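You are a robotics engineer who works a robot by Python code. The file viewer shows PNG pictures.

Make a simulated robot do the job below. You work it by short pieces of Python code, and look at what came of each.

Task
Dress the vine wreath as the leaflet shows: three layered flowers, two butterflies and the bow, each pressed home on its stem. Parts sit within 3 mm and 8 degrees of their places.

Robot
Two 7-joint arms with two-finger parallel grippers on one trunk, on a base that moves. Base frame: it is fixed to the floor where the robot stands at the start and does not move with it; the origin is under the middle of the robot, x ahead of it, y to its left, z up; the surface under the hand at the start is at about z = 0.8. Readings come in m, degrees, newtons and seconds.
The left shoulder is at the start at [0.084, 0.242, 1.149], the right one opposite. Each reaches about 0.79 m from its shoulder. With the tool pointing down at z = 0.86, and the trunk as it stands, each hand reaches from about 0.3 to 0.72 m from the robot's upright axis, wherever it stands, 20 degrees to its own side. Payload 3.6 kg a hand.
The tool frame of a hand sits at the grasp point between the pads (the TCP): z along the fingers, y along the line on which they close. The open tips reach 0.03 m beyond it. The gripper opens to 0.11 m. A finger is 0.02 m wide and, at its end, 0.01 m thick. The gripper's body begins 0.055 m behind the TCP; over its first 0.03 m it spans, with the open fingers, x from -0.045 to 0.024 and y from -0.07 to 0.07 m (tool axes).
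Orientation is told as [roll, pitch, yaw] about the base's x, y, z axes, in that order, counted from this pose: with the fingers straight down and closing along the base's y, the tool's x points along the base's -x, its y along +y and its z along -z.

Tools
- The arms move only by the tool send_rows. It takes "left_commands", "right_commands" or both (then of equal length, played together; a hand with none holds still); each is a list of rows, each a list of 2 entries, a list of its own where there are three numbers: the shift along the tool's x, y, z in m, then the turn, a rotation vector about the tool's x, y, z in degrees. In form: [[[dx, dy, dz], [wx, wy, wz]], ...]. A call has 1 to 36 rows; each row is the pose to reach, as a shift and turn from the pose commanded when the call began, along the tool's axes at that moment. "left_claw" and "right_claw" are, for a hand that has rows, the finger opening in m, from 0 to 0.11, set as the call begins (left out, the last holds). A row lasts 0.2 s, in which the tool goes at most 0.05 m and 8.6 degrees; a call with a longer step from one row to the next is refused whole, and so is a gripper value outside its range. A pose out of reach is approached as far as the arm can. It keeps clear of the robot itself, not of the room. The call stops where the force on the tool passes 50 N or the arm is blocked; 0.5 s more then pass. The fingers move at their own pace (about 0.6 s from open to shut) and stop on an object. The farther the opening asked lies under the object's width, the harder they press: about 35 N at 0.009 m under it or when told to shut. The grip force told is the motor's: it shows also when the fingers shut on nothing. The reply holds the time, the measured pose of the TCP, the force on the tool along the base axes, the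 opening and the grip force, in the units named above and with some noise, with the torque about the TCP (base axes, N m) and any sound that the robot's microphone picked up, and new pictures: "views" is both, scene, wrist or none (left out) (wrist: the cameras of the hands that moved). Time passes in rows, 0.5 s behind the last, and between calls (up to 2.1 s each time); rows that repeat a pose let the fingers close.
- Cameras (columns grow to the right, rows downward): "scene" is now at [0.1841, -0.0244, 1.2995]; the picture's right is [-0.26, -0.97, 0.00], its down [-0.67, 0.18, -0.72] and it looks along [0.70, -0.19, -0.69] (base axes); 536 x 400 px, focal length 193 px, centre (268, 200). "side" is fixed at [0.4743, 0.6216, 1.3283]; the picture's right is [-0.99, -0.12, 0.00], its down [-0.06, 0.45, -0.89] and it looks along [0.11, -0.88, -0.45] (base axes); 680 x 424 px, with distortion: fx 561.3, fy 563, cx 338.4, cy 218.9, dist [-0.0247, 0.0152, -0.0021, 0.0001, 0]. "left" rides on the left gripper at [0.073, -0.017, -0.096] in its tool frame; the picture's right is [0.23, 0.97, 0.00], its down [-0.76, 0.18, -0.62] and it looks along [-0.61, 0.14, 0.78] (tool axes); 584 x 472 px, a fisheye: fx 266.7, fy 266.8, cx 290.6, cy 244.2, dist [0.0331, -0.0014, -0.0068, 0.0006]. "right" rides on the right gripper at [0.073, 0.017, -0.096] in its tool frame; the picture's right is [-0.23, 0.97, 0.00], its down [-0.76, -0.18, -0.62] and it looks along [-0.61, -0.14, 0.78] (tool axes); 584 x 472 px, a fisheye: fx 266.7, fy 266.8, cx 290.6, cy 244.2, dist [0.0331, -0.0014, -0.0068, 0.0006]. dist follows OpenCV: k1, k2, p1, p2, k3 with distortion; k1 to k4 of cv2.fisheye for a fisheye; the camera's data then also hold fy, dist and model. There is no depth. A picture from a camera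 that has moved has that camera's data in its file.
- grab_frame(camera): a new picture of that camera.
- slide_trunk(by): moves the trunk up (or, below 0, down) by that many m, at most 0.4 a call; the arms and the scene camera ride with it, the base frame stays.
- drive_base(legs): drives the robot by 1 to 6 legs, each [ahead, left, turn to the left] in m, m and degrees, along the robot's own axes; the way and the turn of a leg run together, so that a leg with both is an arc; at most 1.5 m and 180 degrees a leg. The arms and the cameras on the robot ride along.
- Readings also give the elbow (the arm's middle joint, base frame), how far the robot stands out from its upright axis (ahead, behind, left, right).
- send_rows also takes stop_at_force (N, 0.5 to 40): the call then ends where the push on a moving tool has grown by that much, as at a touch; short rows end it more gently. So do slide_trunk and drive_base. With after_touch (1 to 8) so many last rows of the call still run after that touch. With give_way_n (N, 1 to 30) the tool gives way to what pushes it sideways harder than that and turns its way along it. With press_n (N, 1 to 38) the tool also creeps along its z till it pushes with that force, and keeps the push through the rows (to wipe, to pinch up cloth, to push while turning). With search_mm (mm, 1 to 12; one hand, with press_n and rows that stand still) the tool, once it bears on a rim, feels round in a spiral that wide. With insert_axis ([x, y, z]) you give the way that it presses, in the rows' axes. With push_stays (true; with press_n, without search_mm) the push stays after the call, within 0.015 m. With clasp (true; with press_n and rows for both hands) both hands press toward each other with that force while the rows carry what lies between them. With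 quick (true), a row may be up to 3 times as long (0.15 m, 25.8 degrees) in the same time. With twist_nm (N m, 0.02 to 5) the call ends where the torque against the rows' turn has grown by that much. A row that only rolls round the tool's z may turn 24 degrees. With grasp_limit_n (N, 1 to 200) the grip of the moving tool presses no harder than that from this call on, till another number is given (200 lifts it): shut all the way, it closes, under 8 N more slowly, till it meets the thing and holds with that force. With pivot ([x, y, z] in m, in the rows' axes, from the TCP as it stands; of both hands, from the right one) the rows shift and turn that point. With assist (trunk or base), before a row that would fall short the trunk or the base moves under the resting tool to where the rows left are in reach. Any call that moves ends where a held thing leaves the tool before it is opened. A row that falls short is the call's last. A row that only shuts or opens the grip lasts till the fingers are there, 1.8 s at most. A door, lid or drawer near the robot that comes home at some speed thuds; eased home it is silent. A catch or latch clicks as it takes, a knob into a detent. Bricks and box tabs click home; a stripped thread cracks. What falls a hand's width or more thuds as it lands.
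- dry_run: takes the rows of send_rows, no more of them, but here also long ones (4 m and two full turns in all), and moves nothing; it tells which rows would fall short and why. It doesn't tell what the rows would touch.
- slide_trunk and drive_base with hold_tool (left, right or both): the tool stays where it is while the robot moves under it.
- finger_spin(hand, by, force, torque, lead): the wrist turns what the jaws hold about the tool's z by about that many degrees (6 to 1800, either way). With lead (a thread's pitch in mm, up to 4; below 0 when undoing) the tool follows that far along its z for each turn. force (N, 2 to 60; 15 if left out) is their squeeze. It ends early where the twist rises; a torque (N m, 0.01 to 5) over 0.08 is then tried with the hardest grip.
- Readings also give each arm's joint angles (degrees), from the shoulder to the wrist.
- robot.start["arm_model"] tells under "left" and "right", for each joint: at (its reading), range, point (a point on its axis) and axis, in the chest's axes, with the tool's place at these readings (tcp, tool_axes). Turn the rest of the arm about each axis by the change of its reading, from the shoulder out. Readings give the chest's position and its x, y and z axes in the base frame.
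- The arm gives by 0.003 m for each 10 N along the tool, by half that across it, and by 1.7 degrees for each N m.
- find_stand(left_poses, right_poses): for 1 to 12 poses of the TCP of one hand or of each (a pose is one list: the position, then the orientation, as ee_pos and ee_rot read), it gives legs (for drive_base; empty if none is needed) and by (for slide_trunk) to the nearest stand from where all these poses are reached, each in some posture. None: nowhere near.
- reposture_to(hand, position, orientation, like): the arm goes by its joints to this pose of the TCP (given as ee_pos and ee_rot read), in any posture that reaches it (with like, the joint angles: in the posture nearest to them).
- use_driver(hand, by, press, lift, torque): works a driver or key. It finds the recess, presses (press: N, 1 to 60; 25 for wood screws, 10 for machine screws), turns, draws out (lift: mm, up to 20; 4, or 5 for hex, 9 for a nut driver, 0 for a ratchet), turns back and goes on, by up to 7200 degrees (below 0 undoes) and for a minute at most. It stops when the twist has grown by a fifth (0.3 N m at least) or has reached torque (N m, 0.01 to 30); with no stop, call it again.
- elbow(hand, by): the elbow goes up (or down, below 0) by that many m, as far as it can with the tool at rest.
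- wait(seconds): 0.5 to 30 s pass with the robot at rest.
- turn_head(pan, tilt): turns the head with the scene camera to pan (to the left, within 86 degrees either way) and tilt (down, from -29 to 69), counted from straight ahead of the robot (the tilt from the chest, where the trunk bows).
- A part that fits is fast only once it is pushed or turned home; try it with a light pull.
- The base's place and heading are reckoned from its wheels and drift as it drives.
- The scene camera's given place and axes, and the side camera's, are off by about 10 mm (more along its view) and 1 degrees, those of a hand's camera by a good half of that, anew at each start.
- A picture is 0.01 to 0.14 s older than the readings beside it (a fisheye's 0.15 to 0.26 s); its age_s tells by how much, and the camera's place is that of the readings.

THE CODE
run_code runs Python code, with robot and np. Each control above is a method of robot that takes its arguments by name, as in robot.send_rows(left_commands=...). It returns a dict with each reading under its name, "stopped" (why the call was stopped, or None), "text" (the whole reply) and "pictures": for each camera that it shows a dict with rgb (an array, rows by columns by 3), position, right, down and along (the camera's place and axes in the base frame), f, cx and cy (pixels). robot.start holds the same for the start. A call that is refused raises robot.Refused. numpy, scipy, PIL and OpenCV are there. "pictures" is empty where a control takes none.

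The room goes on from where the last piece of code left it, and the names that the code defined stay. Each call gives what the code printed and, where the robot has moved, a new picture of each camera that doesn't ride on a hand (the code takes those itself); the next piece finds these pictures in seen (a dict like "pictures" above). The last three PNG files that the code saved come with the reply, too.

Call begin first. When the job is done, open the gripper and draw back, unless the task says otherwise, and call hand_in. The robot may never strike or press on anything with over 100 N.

Request:
begin()

```text
The code runs in /workdir/runs/start0.
clock: 0.0
left_ee_pos: [0.3407, 0.073, 1.1497]
left_ee_rot: [0.1, 0.0, -0.1]
left_contact_force: [-0.5, -0.3, -0.1]
left_moment: [-0.01, -0.02, 0.03]
left_grip_width: 0.1099
left_finger_force: 0.1
left_joint angles: [141.4, 27.5, -94.5, 117.5, 162.2, -105.2, 120.6]
left_elbow: [0.3052, 0.3602, 1.3398]
right_ee_pos: [0.3635, -0.2386, 1.0897]
right_ee_rot: [0.0, 0.0, 0.0]
right_contact_force: [0.3, 0.0, -0.4]
right_moment: [-0.04, 0.01, -0.01]
right_grip_width: 0.1099
right_finger_force: 0.0
right_joint angles: [123.1, 60.3, -87.4, 129.8, 156.4, -123.9, 114.8]
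right_elbow: [0.249, -0.4978, 1.2192]
trunk travel left (down, up): [-0.266, 0.497]
robot x, y, heading: [0.0026, -0.0022, -0.2]
stands out: [0.421, 0.27, 0.419, 0.561]
chest position: [0.0648, 0.0009, 1.1519]
chest axes: [[0.9836, 0.0, -0.1802], [0.0, 1.0, 0.0001], [0.1802, -0.0001, 0.9836]]
head pan, tilt: [-15.1, 43.7]
at 0 s; pictures: scene, side
```

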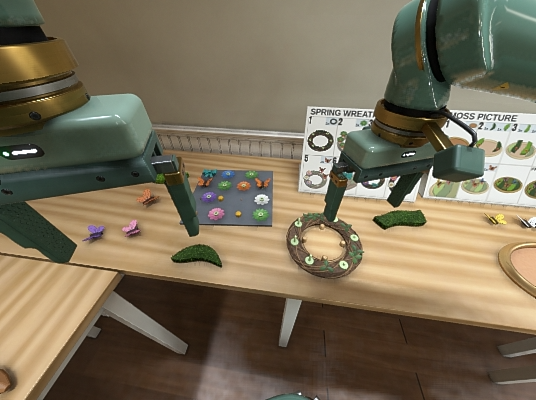

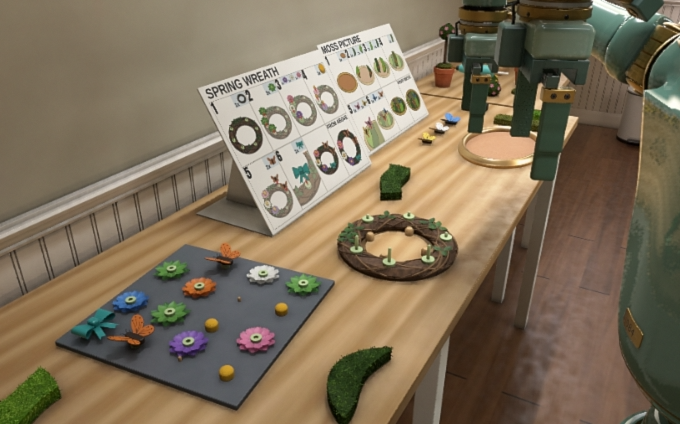

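```python
from PIL import Image
import cv2, os
print(robot.start.keys())
for k,v in robot.start.items():
    if k not in('pictures','text'): print(k, v)
def save(p,name,scale=1,crop=None):
    a=p['rgb'] if isinstance(p,dict) else p
    if crop: a=a[crop[1]:crop[3],crop[0]:crop[2]]
    a=cv2.resize(a,None,fx=scale,fy=scale,interpolation=cv2.INTER_CUBIC)
    Image.fromarray(a).save(name)
r=robot.grab_frame(camera='right'); print(r.keys()); p=r['pictures']['right']; print({k:v for k,v in p.items() if k!='rgb'})
save(p,'r.png',2)
r=robot.grab_frame(camera='left'); save(r['pictures']['left'],'l.png',2)
r=robot.grab_frame(camera='side'); save(r['pictures']['side'],'s.png',4,(180,20,440,260))
```

```text
dict_keys(['stopped', 'text', 'clock', 'left_ee_pos', 'left_ee_rot', 'left_contact_force', 'left_moment', 'left_grip_width', 'left_finger_force', 'left_joint angles', 'left_elbow', 'right_ee_pos', 'right_ee_rot', 'right_contact_force', 'right_moment', 'right_grip_width', 'right_finger_force', 'right_joint angles', 'right_elbow', 'trunk travel left (down, up)', 'robot x, y, heading', 'stands out', 'chest position', 'chest axes', 'head pan, tilt', 'pictures', 'arm_model'])
stopped None
clock 0.0
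left_ee_pos [0.3407, 0.073, 1.1497]
left_ee_rot [0.1, 0.0, -0.1]
left_contact_force [-0.5, -0.3, -0.1]
left_moment [-0.01, -0.02, 0.03]
left_grip_width 0.1099
left_finger_force 0.1
left_joint angles [141.4, 27.5, -94.5, 117.5, 162.2, -105.2, 120.6]
left_elbow [0.3052, 0.3602, 1.3398]
right_ee_pos [0.3635, -0.2386, 1.0897]
right_ee_rot [0.0, 0.0, 0.0]
right_contact_force [0.3, 0.0, -0.4]
right_moment [-0.04, 0.01, -0.01]
right_grip_width 0.1099
right_finger_force 0.0
right_joint angles [123.1, 60.3, -87.4, 129.8, 156.4, -123.9, 114.8]
right_elbow [0.249, -0.4978, 1.2192]
trunk travel left (down, up) [-0.266, 0.497]
robot x, y, heading [0.0026, -0.0022, -0.2]
stands out [0.421, 0.27, 0.419, 0.561]
chest position [0.0648, 0.0009, 1.1519]
chest axes [[0.9836, 0.0, -0.1802], [0.0, 1.0, 0.0001], [0.1802, -0.0001, 0.9836]]
head pan, tilt [-15.1, 43.7]
arm_model {'left': {'at': [141.37, 27.49, -94.52, 117.5, 162.21, -105.2, 120.65], 'range': [[-66.0, 170.0], [-23.0, 147.0], [-147.0, 147.0], [2.0, 144.0], [-164.0, 164.0], [-164.0, 164.0], [-172.0, 172.0]], 'point': [[0.0194, 0.1738, 0.0002], [0.0194, 0.2418, 0.0002], [0.0712, 0.285, 0.0651], [0.2022, 0.36, 0.2255], [0.2262, 0.2681, 0.2435], [0.2367, 0.0728, 0.2348], [0.2466, 0.0728, 0.1807]], 'axis': [[0.0, -1.0, 0.0001], [-0.7815, 0.0001, 0.6239], [-0.5534, -0.4616, -0.6933], [0.7564, 0.0698, -0.6503], [-0.0536, 0.9976, 0.0447], [-0.823, 0.4411, 0.358], [-0.1799, 0.0, 0.9837]], 'slides': [False, False, False, False, False, False, False], 'tcp': [0.2709, 0.0728, 0.0479], 'tool_axes': [[-0.9837, -0.0004, -0.1799], [-0.0004, 1.0, 0.0], [0.1799, 0.0, -0.9837]]}, 'right': {'at': [123.08, 60.34, -87.41, 129.76, 156.36, -123.89, 114.83], 'range': [[-66.0, 170.0], [-23.0, 147.0], [-147.0, 147.0], [2.0, 144.0], [-164.0, 164.0], [-164.0,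 164.0], [-172.0, 172.0]], 'point': [[0.0194, -0.1736, 0.0002], [0.0194, -0.2416, 0.0002], [0.0582, -0.3229, 0.0255], [0.1692, -0.4983, 0.0995], [0.2169, -0.4223, 0.1354], [0.2708, -0.2391, 0.1787], [0.2807, -0.2391, 0.1246]], 'axis': [[0.0, -1.0, 0.0001], [0.5462, -0.0001, -0.8376], [0.4145, -0.869, 0.2704], [-0.5786, -0.0223, 0.8153], [0.275, 0.9358, 0.2207], [0.8631, 0.3636, -0.3506], [0.1802, -0.0005, -0.9836]], 'slides': [False, False, False, False, False, False, False], 'tcp': [0.305, -0.2392, -0.0082], 'tool_axes': [[-0.9836, -0.0003, -0.1802], [-0.0002, 1.0, -0.0005], [0.1802, -0.0005, -0.9836]]}}
dict_keys(['stopped', 'text', 'taken', 'pictures'])
{'position': array([ 0.2911, -0.2222,  1.1849]), 'right': array([ 2.285e-01,  9.735e-01, -2.000e-04]), 'down': array([ 0.7616, -0.1786,  0.6229]), 'along': array([ 0.6064, -0.1426, -0.7823]), 'f': 266.7, 'cx': 290.6, 'cy': 244.2, 'fy': 266.8, 'dist': array([ 0.0331, -0.0014, -0.0068,  0.0006]), 'model': 'fisheye', 'age_s': 0.202}
at 0 s; pictures: r.png, l.png, s.png
```

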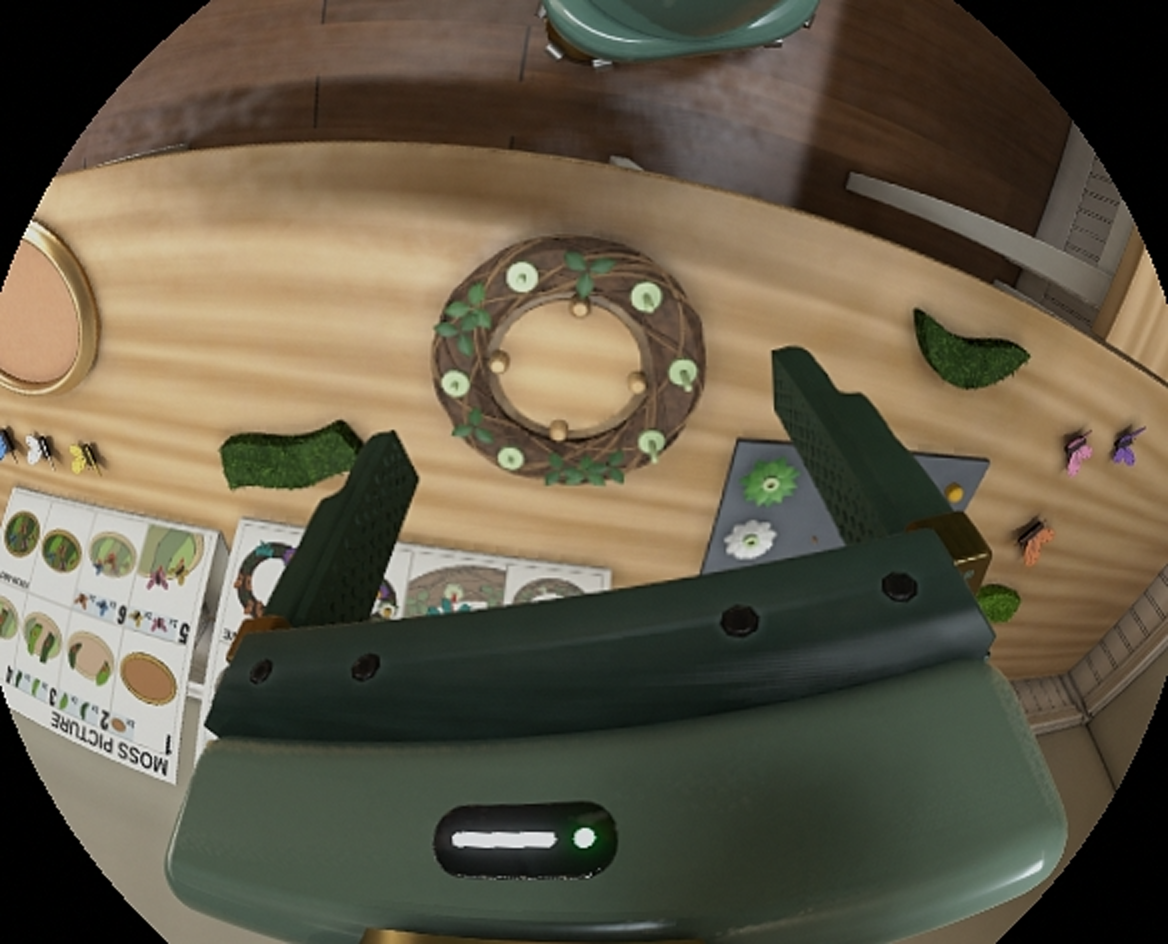

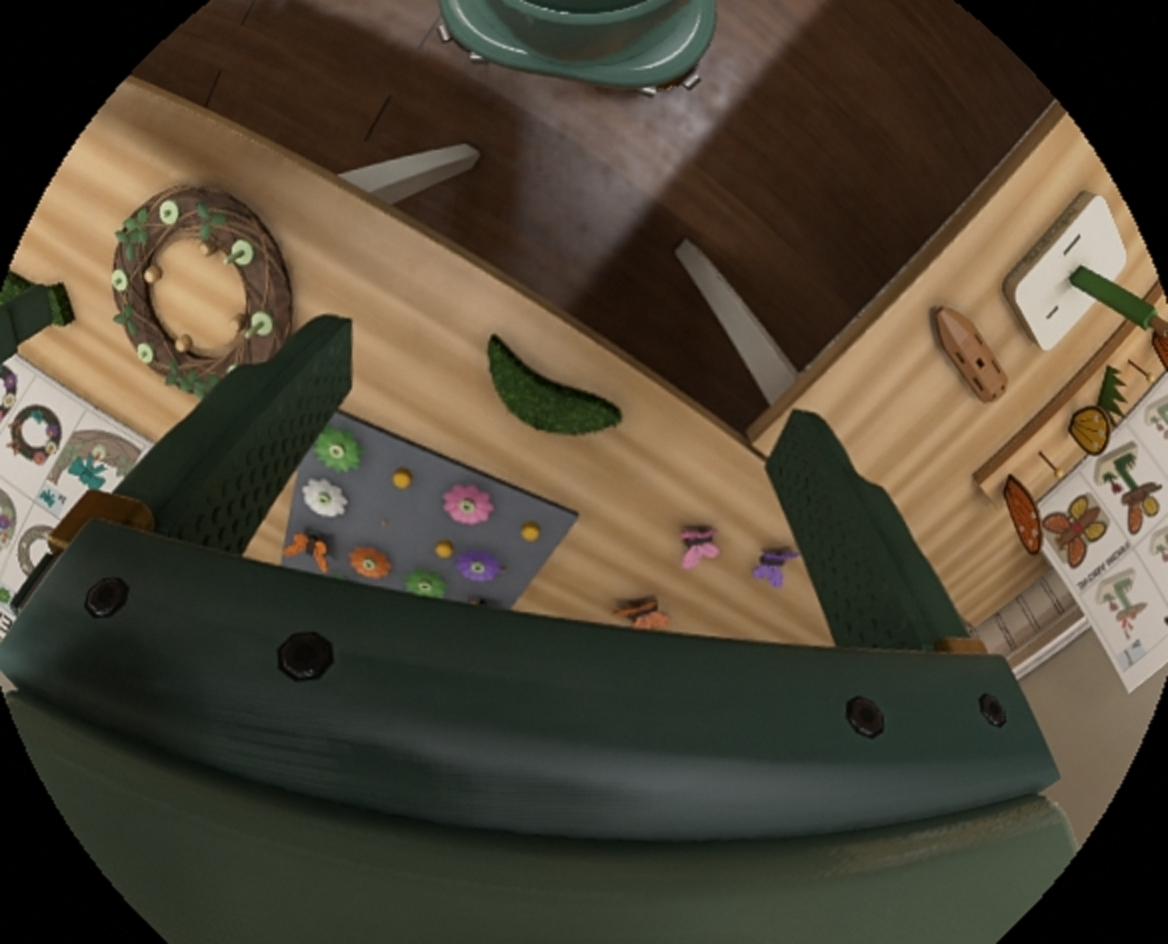

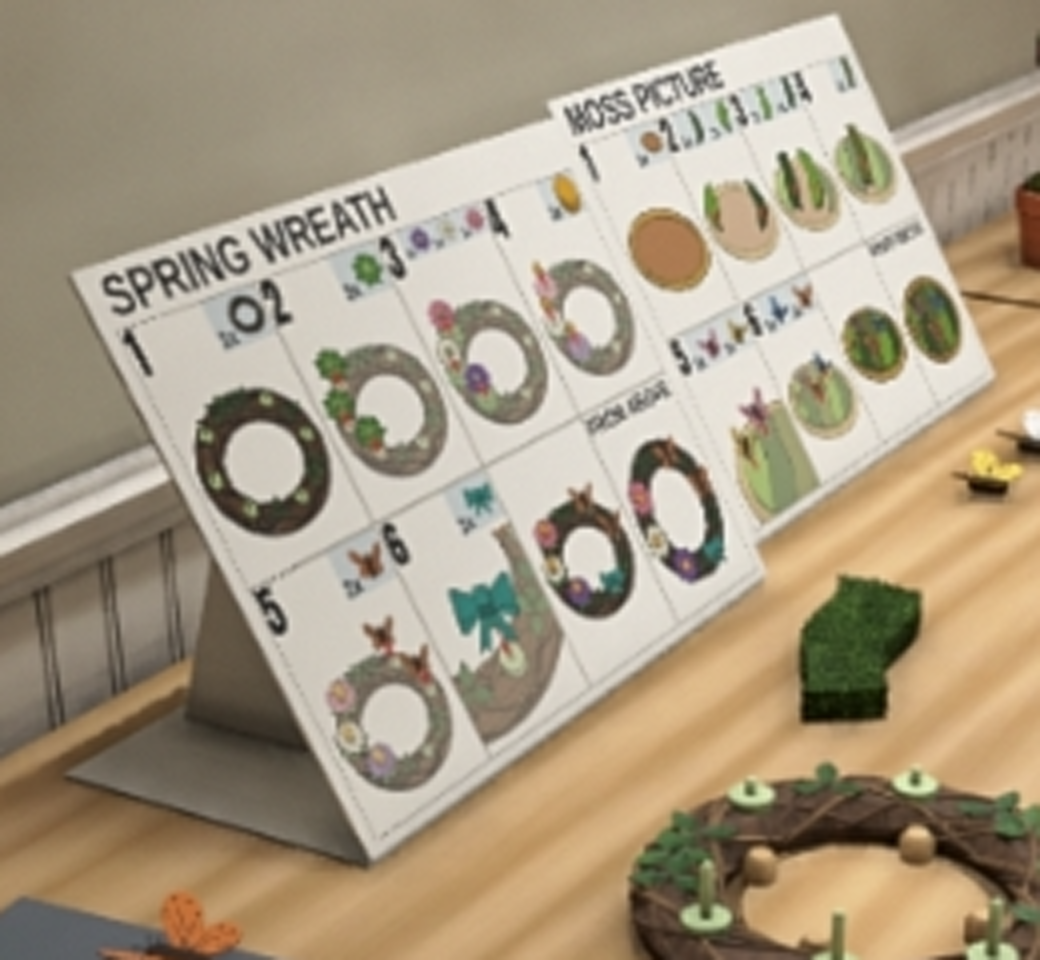

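```python
from scipy.spatial.transform import Rotation as Ro
R0=np.diag([-1.,1,-1])
def Rof(rpy): return Ro.from_euler('xyz',rpy,degrees=True).as_matrix()@R0
def rpyof(R): return Ro.from_matrix(R@R0.T).as_euler('xyz',degrees=True)
def camR(p): return np.stack([p['right'],p['down'],p['along']],1)
def Kof(p): return np.array([[p['f'],0,p['cx']],[0,p.get('fy',p['f']),p['cy']],[0,0,1.]])
def rayc(p,uv):
    uv=np.array(uv,float).reshape(-1,1,2)
    if p.get('model')=='fisheye':
        x=(uv[:,0,0]-p['cx'])/p['f']; y=(uv[:,0,1]-p['cy'])/p['fy']; td=np.hypot(x,y); t=td.copy(); k=p['dist']
        for _ in range(12): t=td/(1+k[0]*t**2+k[1]*t**4+k[2]*t**6+k[3]*t**8)
        s=np.sin(t)/np.maximum(td,1e-9); return np.c_[x*s,y*s,np.cos(t)]
    n=cv2.undistortPoints(uv,Kof(p),np.array(p.get('dist',np.zeros(5)),float))[:,0]
    d=np.c_[n,np.ones(len(n))]; return d/np.linalg.norm(d,axis=1)[:,None]
def ray(p,uv): return rayc(p,uv)@camR(p).T
def projc(p,c):
    if p.get('model')=='fisheye':
        r=np.hypot(c[:,0],c[:,1]); t=np.arctan2(r,c[:,2]); k=p['dist']; td=t*(1+k[0]*t**2+k[1]*t**4+k[2]*t**6+k[3]*t**8)
        s=td/np.maximum(r,1e-12); return np.c_[p['f']*c[:,0]*s+p['cx'],p['fy']*c[:,1]*s+p['cy']]
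    x=c[:,0]/c[:,2]; y=c[:,1]/c[:,2]; k=np.array(p.get('dist',np.zeros(5)),float); r2=x*x+y*y
    g=1+k[0]*r2+k[1]*r2**2+k[4]*r2**3
    xd=x*g+2*k[2]*x*y+k[3]*(r2+2*x*x); yd=y*g+k[2]*(r2+2*y*y)+2*k[3]*x*y
    return np.c_[p['f']*xd+p['cx'],p.get('fy',p['f'])*yd+p['cy']]
def proj(p,P):
    P=np.array(P,float).reshape(-1,3); return projc(p,(P-p['position'])@camR(p))
def onz(p,uv,z):
    d=ray(p,uv); return p['position']+d*((z-p['position'][2])/d[:,2])[:,None]
def tri(ps,uvs):
    A=np.zeros((3,3));b=np.zeros(3)
    for p,uv in zip(ps,uvs):
        d=ray(p,uv)[0]; M=np.eye(3)-np.outer(d,d); A+=M; b+=M@p['position']
    X=np.linalg.solve(A,b); return X,[np.round(proj(p,X)[0]-uv,1) for p,uv in zip(ps,uvs)]
np.set_printoptions(precision=4,suppress=True,linewidth=150)
S=robot.start['pictures']['side']; C=robot.start['pictures']['scene']
Rr=robot.grab_frame(camera='right')['pictures']['right']; Ll=robot.grab_frame(camera='left')['pictures']['left']
print('wreath',onz(Rr,[284,181],0.81),onz(C,[324,245],0.81),onz(S,[397,245],.81))
print('leaflet bottom',onz(S,[[272,235],[371,166]],0.8),onz(C,[[298,193],[416,203]],.8))
print('leaflet top', tri([S,C],[[198,88],[306,106]]))
print('tray',onz(S,[[237,408],[334,277],[188,244],[56,343]],0.803))
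print('tray corner',tri([S,C,Rr],[[334,277],[272,225],[369,220]]))
print(robot.wait(seconds=0.5)['text'])
```

```text
wreath [[ 0.4588 -0.2721  0.81  ]] [[ 0.4499 -0.2669  0.81  ]] [[ 0.4778 -0.2945  0.81  ]]
leaflet bottom [[ 0.7225 -0.3216  0.8   ]
 [ 0.5559 -0.7092  0.8   ]] [[ 0.6958 -0.283   0.8   ]
 [ 0.5311 -0.6819  0.8   ]]
leaflet top (array([ 0.8463, -0.3417,  1.074 ]), [array([1.1, 3.3]), array([ 0.3, -1.9])])
tray [[ 0.6627  0.1281  0.803 ]
 [ 0.5816 -0.1828  0.803 ]
 [ 0.8713 -0.2615  0.803 ]
 [ 0.9573  0.041   0.803 ]]
tray corner (array([ 0.5668, -0.1457,  0.8145]), [array([6., 7.]), array([ 1.5, -2.4]), array([1.5, 4.2])])
clock: 0.5
left_ee_pos: [0.3408, 0.073, 1.1497]
left_ee_rot: [0.1, 0.0, -0.1]
left_contact_force: [1.1, -0.4, -1.1]
left_mean force: [0.03, 0.03, -0.2]
left_moment: [-0.01, 0.0, 0.02]
left_grip_width: 0.1099
left_finger_force: 0.1
left_joint angles: [141.4, 27.5, -94.5, 117.5, 162.2, -105.2, 120.6]
left_elbow: [0.3052, 0.3602, 1.3398]
right_ee_pos: [0.3636, -0.2386, 1.0897]
right_ee_rot: [0.0, 0.0, 0.0]
right_contact_force: [-0.4, 1.3, 0.3]
right_mean force: [-0.12, -0.02, 0.13]
right_moment: [0.0, 0.0, -0.03]
right_grip_width: 0.1099
right_finger_force: 0.0
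right_joint angles: [123.1, 60.3, -87.4, 129.8, 156.4, -123.9, 114.8]
right_elbow: [0.249, -0.4978, 1.2192]
trunk travel left (down, up): [-0.266, 0.497]
robot x, y, heading: [0.0026, -0.0022, -0.2]
stands out: [0.421, 0.27, 0.419, 0.561]
chest position: [0.0648, 0.0009, 1.1519]
chest axes: [[0.9836, 0.0, -0.1802], [0.0, 1.0, 0.0001], [0.1802, -0.0001, 0.9836]]
head pan, tilt: [-15.1, 43.7]
at 1 s; pictures: scene, side
```

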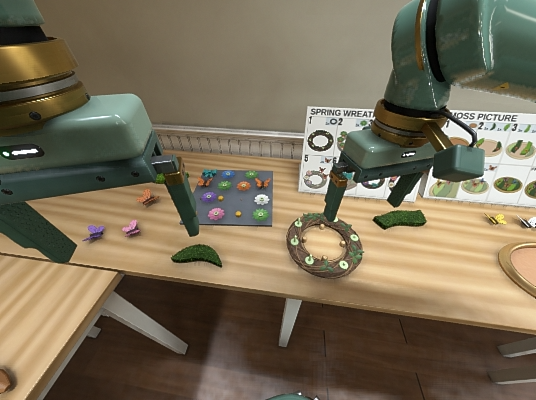

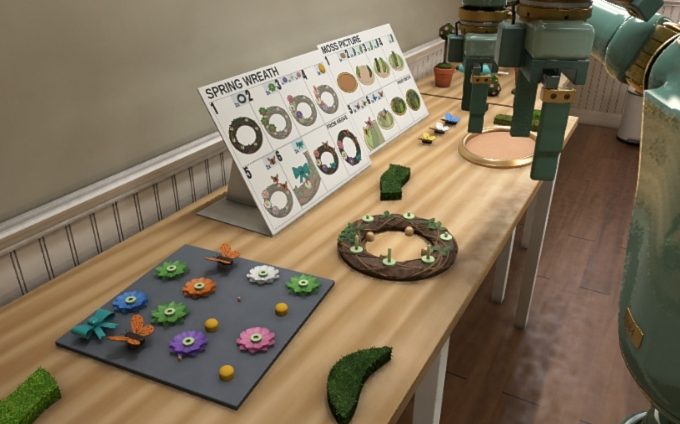

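```python
print('edge',onz(C,[[190,282],[300,301],[536,335]],0.8))
st={'r':robot.wait(seconds=0.5)}
def pose(h,r=None):
    r=r or st['r']; return np.array(r[h+'_ee_pos']),Rof(r[h+'_ee_rot'])
def mkrows(P0,Ra,P1,R1,step=0.035,ang=6.5,hold=0,n=None):
    d=Ra.T@(np.array(P1)-P0); w=Ro.from_matrix(Ra.T@R1).as_rotvec(degrees=True)
    n=n or max(1,int(np.ceil(max(np.linalg.norm(d)/step,np.linalg.norm(w)/ang))))
    rows=[[(d*i/n).tolist(),(w*i/n).tolist()] for i in range(1,n+1)]
    return rows+[rows[-1]]*hold
def dry(h,P,R):
    P0,Ra=pose(h); rows=mkrows(P0,Ra,P,R,step=.05,ang=10)
    return robot.dry_run(**{h+'_commands':rows})['text']
def lookR(dirn,roll=0):
    # tool z along dirn, tool x (camera side) downward-ish
    z=np.array(dirn,float); z/=np.linalg.norm(z); x=np.array([0,0,-1.]); x-=z*(x@z); x/=np.linalg.norm(x)
    return np.stack([x,np.cross(z,x),z],1)
camoff={'right':np.array([0.073,0.017,-0.096]),'left':np.array([0.073,-0.017,-0.096])}
R=Rof([0,-42,-19]); print(R)
cam=np.array([0.47,-0.41,1.04]); P=cam-R@camoff['right']; print(P)
print(dry('right',P,R))
```

```text
edge [[ 0.444   0.1149  0.8   ]
 [ 0.3268 -0.143   0.8   ]
 [ 0.13   -0.6097  0.8   ]]
[[-0.7027  0.3256  0.6327]
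 [ 0.2419  0.9455 -0.2178]
 [-0.6691  0.     -0.7431]]
[ 0.5765 -0.4646  1.0175]
every row is in reach
at 1 s; pictures: scene, side
```

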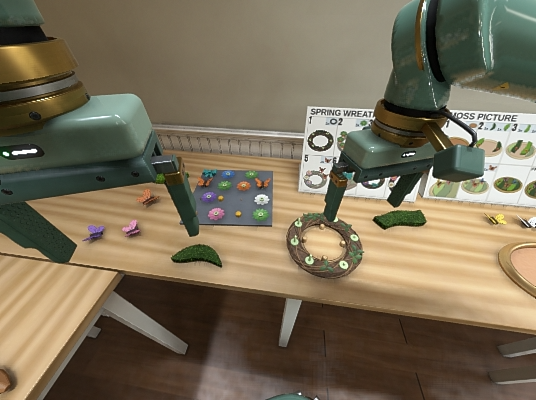

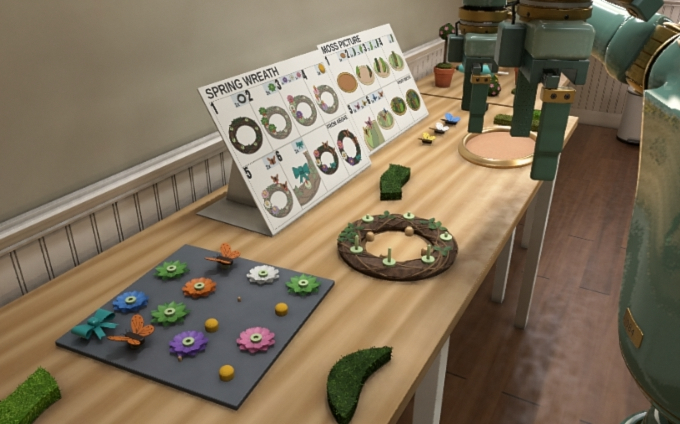

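```python
def brief(r,h):
    s=f"{h} pos {r[h+'_ee_pos']} rot {r[h+'_ee_rot']} F {r.get(h+'_mean force',r[h+'_contact_force'])} w {r[h+'_grip_width']} gf {r[h+'_finger_force']}"
    if r['stopped']: s+=' STOPPED: '+str(r['stopped'])
    std=('clock','left_','right_','trunk travel','robot x','stands out','chest ','head pan')
    ex=[l for l in r['text'].split('\n') if not l.startswith(std)]
    if ex: s+=' | '+' ; '.join(ex)
    return s
def go(h,P,R=None,claw=None,step=0.035,ang=6.5,hold=0,n=None,quiet=False,**kw):
    P0,Ra=pose(h)
    if R is None: R=Ra
    rows=mkrows(P0,Ra,P,R,step,ang,hold,n)
    a={h+'_commands':rows}
    if claw is not None: a[h+'_claw']=claw
    r=robot.send_rows(**a,**kw); st['r']=r
    if not quiet or r['stopped']: print(brief(r,h))
    return r
def snap(h,wait=False):
    p=robot.grab_frame(camera=h)['pictures'][h]
    if h in('left','right'):
        p['tcp'],p['R']=pose(h)
    return p
go('right',P,R,hold=2)
L1=snap('right')
save(L1['rgb'][::-1,::-1].copy(),'r.png',2.5)
```

```text
right pos [0.5749, -0.4648, 1.0183] rot [-0.3, -41.9, -18.9] F [0.93, -0.61, -0.14] w 0.1099 gf 0.0 | right joints allow a turn about the tool's z of: [90.0, -250.0]
at 4 s; pictures: scene, side, r.png
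```

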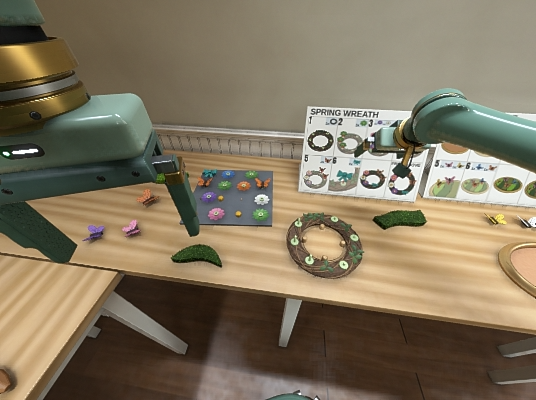

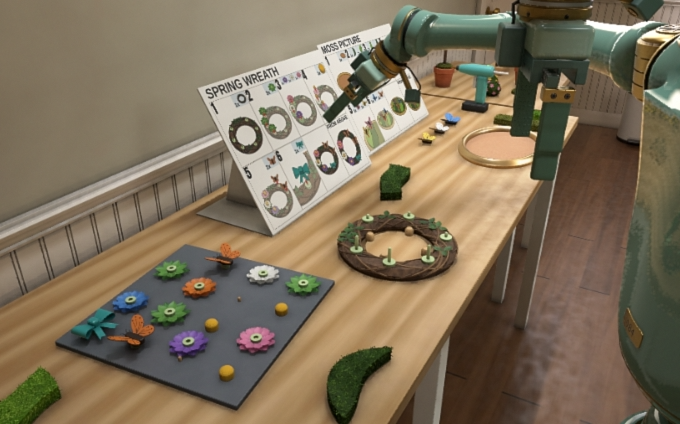

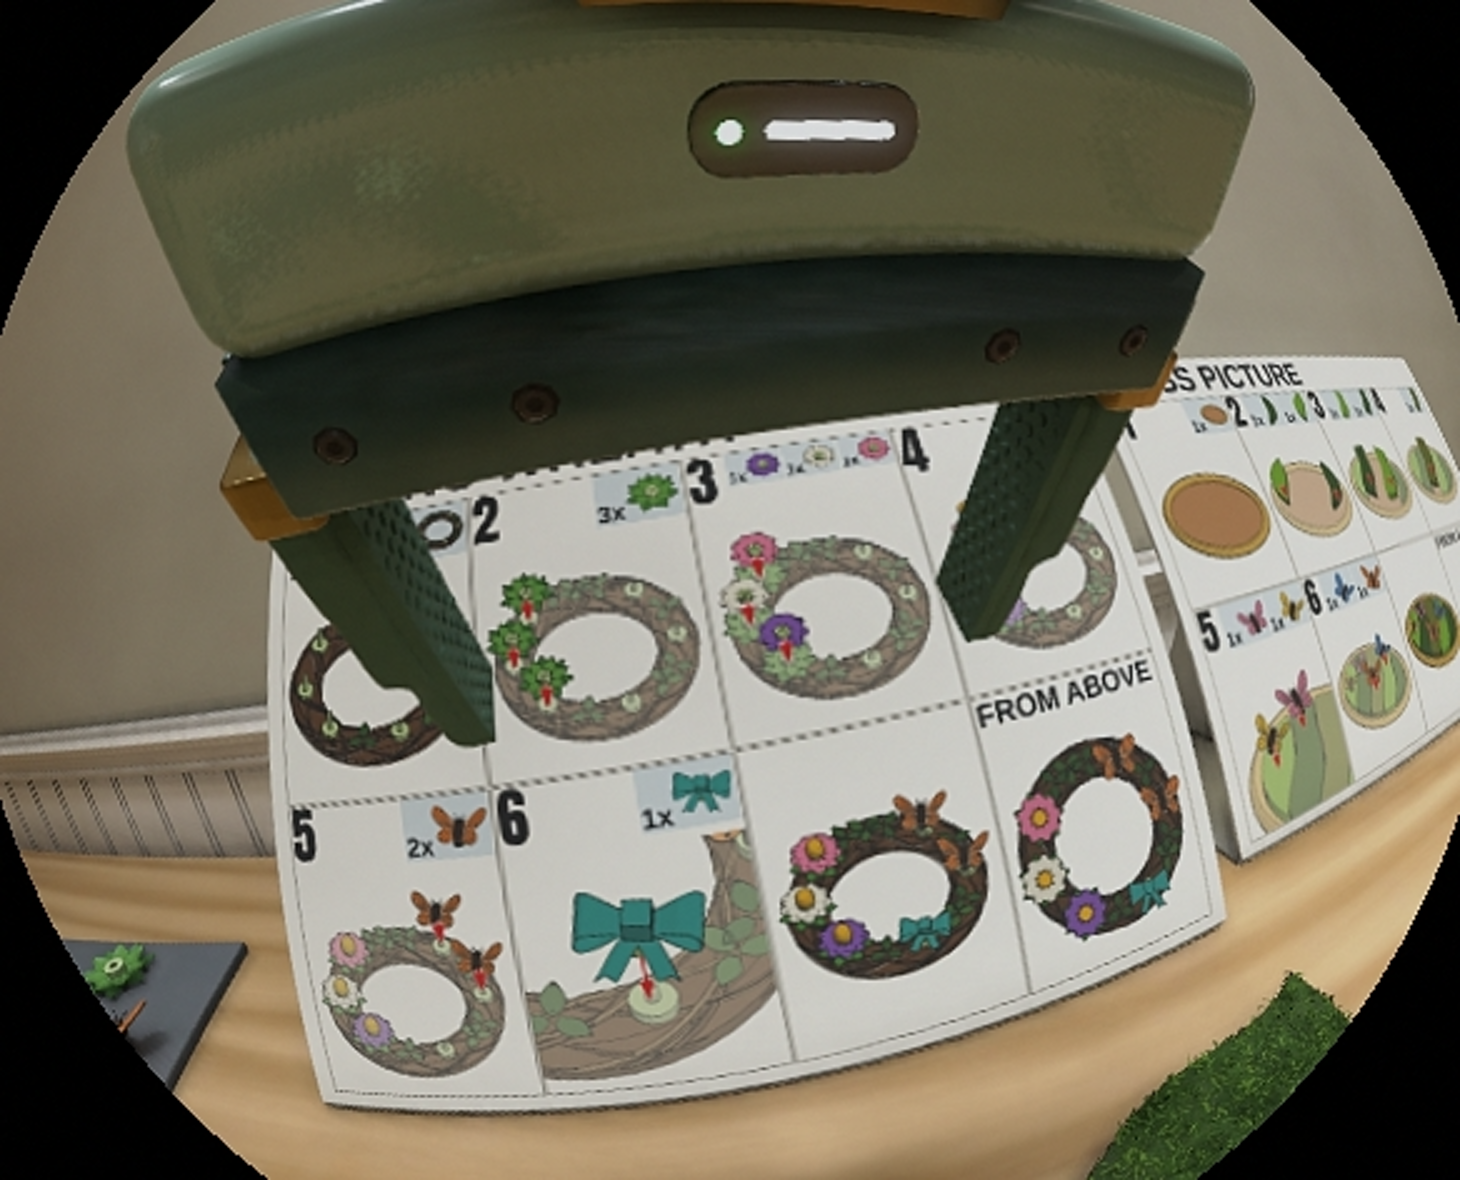

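```python
def unflip(xy,s=2.5): return [583-((xy[0]+.5)/s-.5),471-((xy[1]+.5)/s-.5)]
BL=onz(L1,unflip([327,1105]),0.803)[0]; BR=onz(L1,unflip([1225,925]),0.803)[0]; print(BL,BR,np.linalg.norm(BL-BR))
ex=(BR-BL)/np.linalg.norm(BR-BL)
P2=P+ex*0.12+np.array([0,0,0.0])
go('right',P2,Rof([0,-42,-19]),hold=2); L2=snap('right'); save(L2['rgb'][::-1,::-1].copy(),'r.png',2.5)
```

```text
[ 0.7054 -0.2941  0.803 ] [ 0.5448 -0.6774  0.803 ] 0.415625127977353
right pos [0.5326, -0.574, 1.0166] rot [-0.3, -41.9, -18.8] F [0.26, -0.66, -0.21] w 0.1099 gf 0.1 | right joints allow a turn about the tool's z of: [120.0, -220.0]
at 5 s; pictures: scene, side, r.png
```

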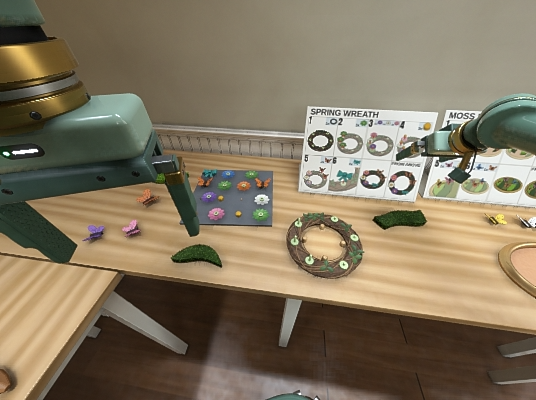

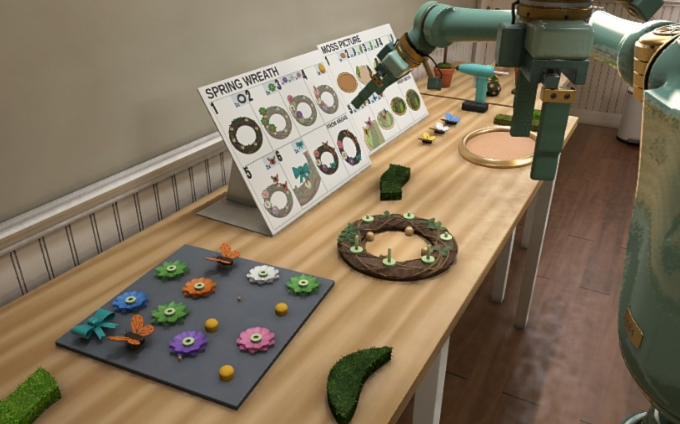

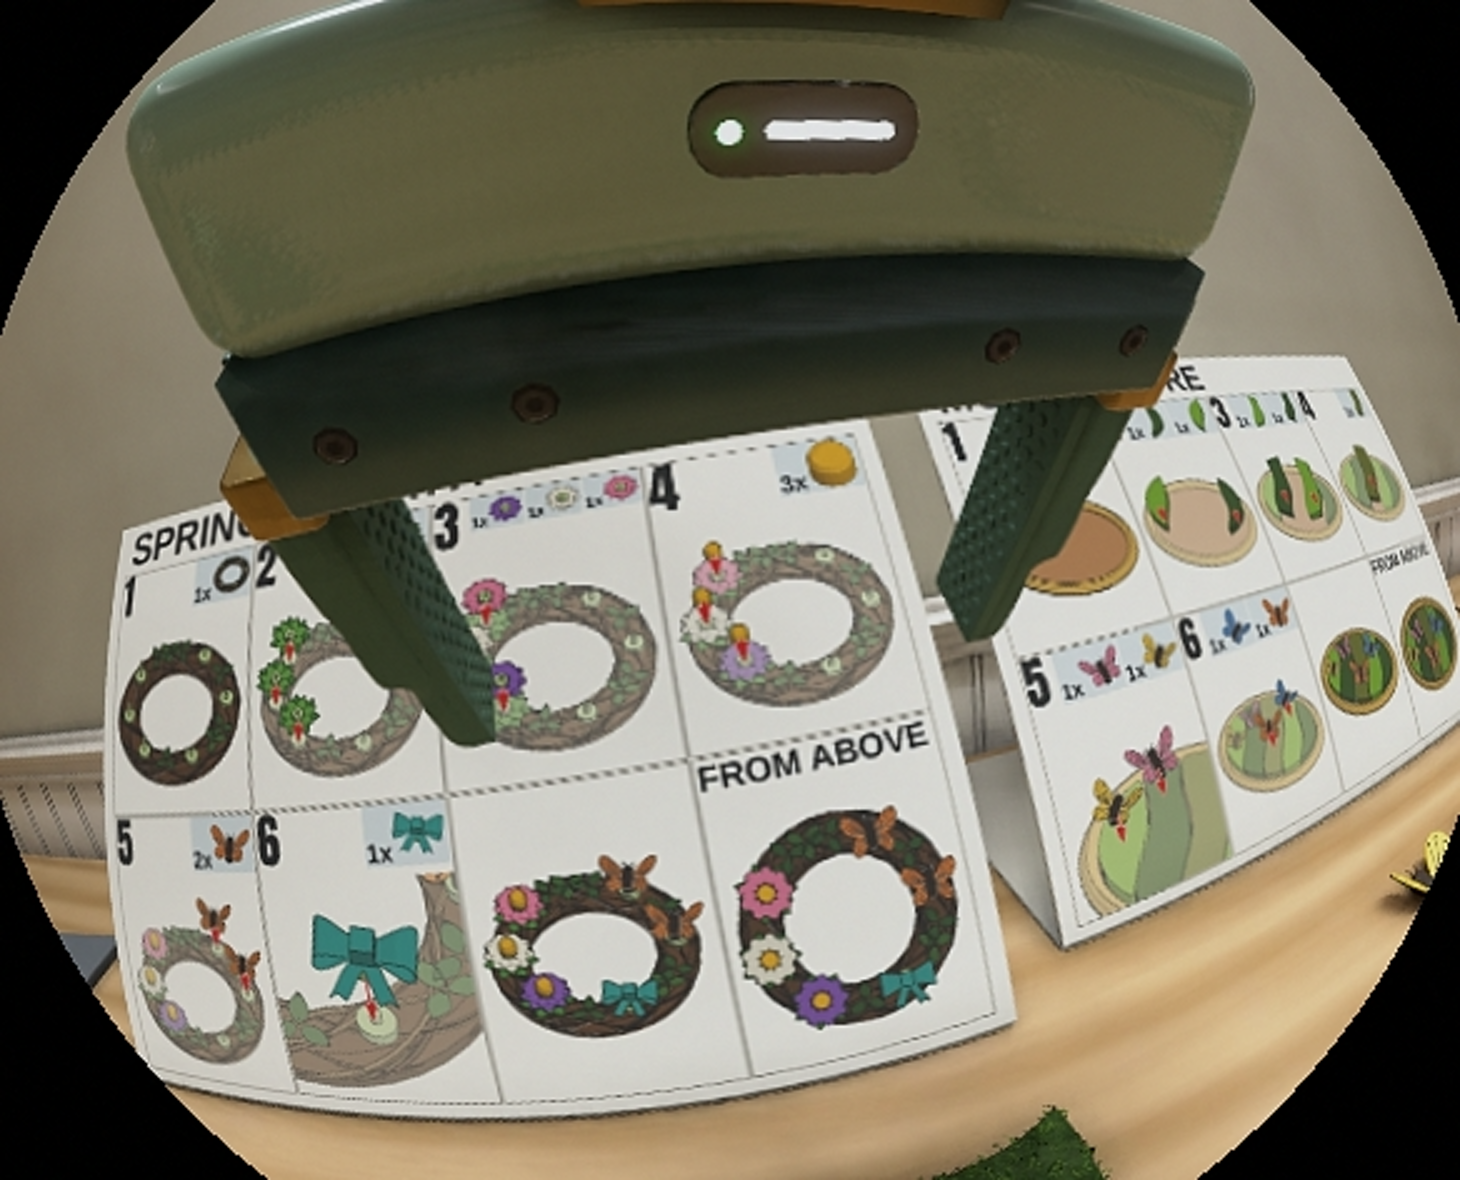

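```python
pairs=[([1225,925],[1015,1021]),([1030,992],[750,1073]),([793,1059],[502,1100]),([737,750],[447,794]),([968,697],[690,757]),([897,430],[645,466]),([491,790],[254,810]),([1040,818],[767,893]),([1085,913],[822,1000])]
X=[]
for a,b in pairs:
    x,e=tri([L1,L2],[unflip(a),unflip(b)]); X.append(x); print(x,e)
X=np.array(X); c=X.mean(0); u,s,vt=np.linalg.svd(X-c); n=vt[2]*np.sign(vt[2][2]); print(c,n,s)
lex=np.cross([0,0,1],n); lex/=np.linalg.norm(lex); ley=np.cross(n,lex); print(lex,ley); lc=c; ln=n
def rect(p,o,ex,ey,w,h,res):
    xs=(np.arange(int(w/res))+.5)*res-w/2; ys=h/2-(np.arange(int(h/res))+.5)*res
    G=np.array(o)[None,None]+xs[None,:,None]*np.array(ex)+ys[:,None,None]*np.array(ey)
    uv=proj(p,G.reshape(-1,3)).reshape(len(ys),len(xs),2).astype(np.float32)
    return cv2.remap(p['rgb'],uv[...,0],uv[...,1],cv2.INTER_CUBIC)
fa=(X[7]+X[8])/2+lex*0.015+ley*0.012
save(rect(L2,fa-lex*0.045,lex,ley,0.22,0.15,0.00016),'r.png')
print((pose('right')[0]-lc)@ln)
```

```text
[ 0.5441 -0.6747  0.8062] [array([-0.1,  0.5]), array([ 0.1, -0.6])]
[ 0.5886 -0.5778  0.8148] [array([-0.3, -0.3]), array([0.3, 0.4])]
[ 0.6287 -0.4866  0.8117] [array([-0.4, -1.2]), array([0.3, 1.2])]
[ 0.683  -0.5109  0.9257] [array([-0.3, -1. ]), array([0.3, 1. ])]
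[ 0.6474 -0.6025  0.926 ] [array([-0.4, -1. ]), array([0.4, 1.1])]
[ 0.6993 -0.625   1.0369] [array([-0.2, -1.3]), array([0.3, 1.4])]
[ 0.7255 -0.4192  0.9232] [array([-0.2, -0.6]), array([0.2, 0.6])]
[ 0.6137 -0.6093  0.8766] [array([-0.4, -0.7]), array([0.4, 0.8])]
[ 0.5883 -0.6124  0.8355] [array([-0.4, -0.6]), array([0.4, 0.7])]
[ 0.6354 -0.5687  0.8841] [-0.8069  0.3533  0.4733] [0.2835 0.2145 0.0035]
[-0.4011 -0.9161  0.    ] [ 0.4336 -0.1898  0.8809]
0.14381421556293084
at 5 s; pictures: r.png
```

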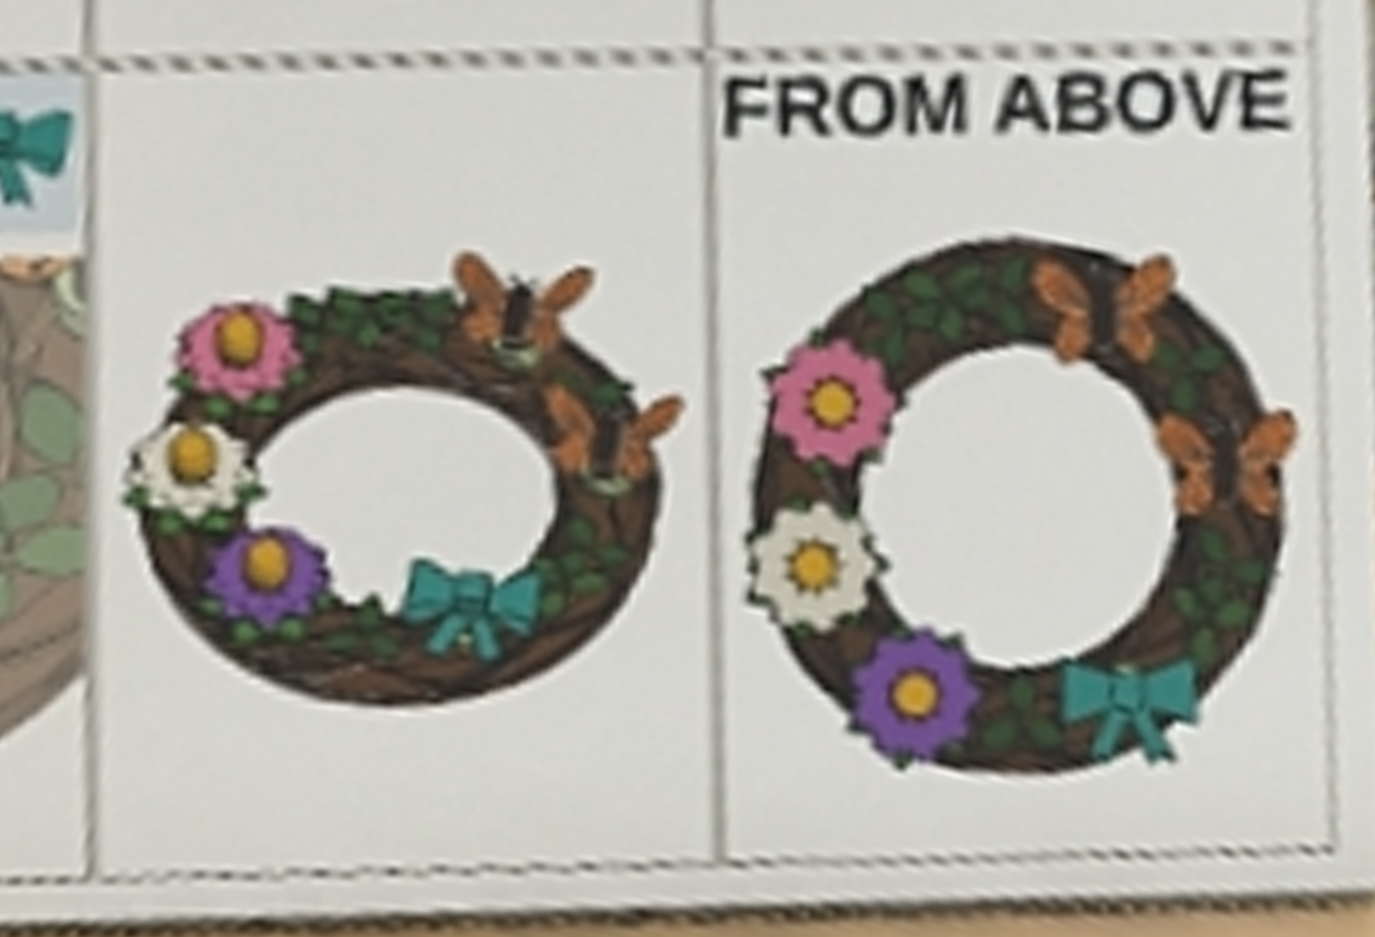

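```python
R=Rof([0,-42,-20])
dirc=R@np.array([-0.28,-0.07,0.95]); dirc/=np.linalg.norm(dirc)
cam=fa-dirc*0.185; P3=cam-R@camoff['right']
tips=[P3+R@np.array([sx*0.01,sy*0.065,0.03]) for sx in(-1,1) for sy in (-1,1)]
print(P3,[(t-lc)@ln for t in tips],cam)
print(dry('right',P3,R))
```

```text
[ 0.5624 -0.6174  0.9408] [np.float64(0.03332742429818798), np.float64(0.04060711383090775), np.float64(0.040059447030543795), np.float64(0.04733913656326359)] [ 0.4569 -0.5609  0.9633]
every row is in reach
at 5 s; pictures: scene, side
```

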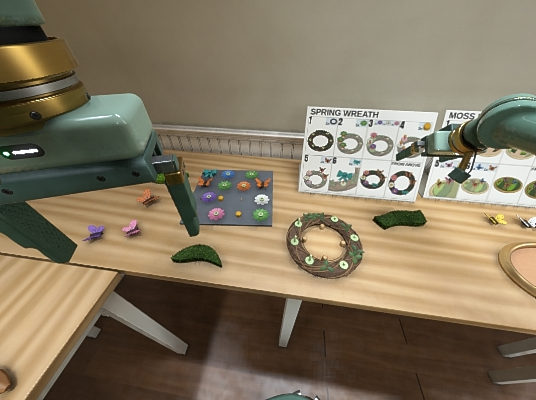

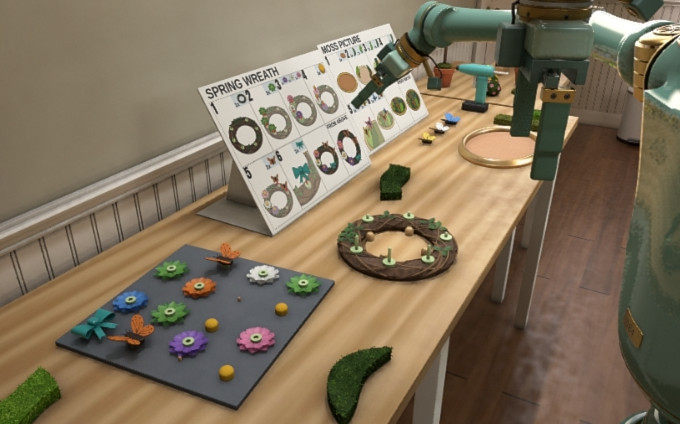

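```python
def snapavg(h,n=3):
    ps=[snap(h) for _ in range(n)]
    p=ps[-1]; p['rgb']=np.mean([q['rgb'].astype(float) for q in ps],0).round().astype(np.uint8); return p
go('right',P3+ln*0.005,R,step=0.02,hold=2); L3=snapavg('right')
save(rect(L3,fa,lex,ley,0.12,0.12,0.0001),'r.png')
go('right',P3+ln*0.005-lex*0.2+ley*0.115,R,step=0.03,hold=2); L4=snapavg('right')
save(rect(L4,fa-lex*0.2+ley*0.13,lex,ley,0.2,0.14,0.00015),'r2.png')
go('right',P3+ln*0.005-lex*0.26,R,step=0.03,hold=2); L5=snapavg('right')
save(rect(L5,fa-lex*0.25+ley*0.005,lex,ley,0.22,0.14,0.00016),'r3.png')
```

```text
right pos [0.5585, -0.616, 0.9426] rot [0.2, -42.2, -20.0] F [0.59, -0.06, -0.16] w 0.1099 gf 0.0 | right joints allow a turn about the tool's z of: [120.0, -210.0]
right pos [0.6894, -0.4554, 1.046] rot [0.3, -42.1, -20.2] F [-0.2, 0.25, 0.19] w 0.1099 gf 0.1 | right joints allow a turn about the tool's z of: [100.0, -230.0]
right pos [0.6626, -0.3778, 0.9423] rot [0.2, -41.7, -20.1] F [-0.45, 0.18, -0.23] w 0.1099 gf 0.0 | right joints allow a turn about the tool's z of: [90.0, -270.0]
at 11 s; pictures: scene, side, r.png, r2.png, r3.png
```

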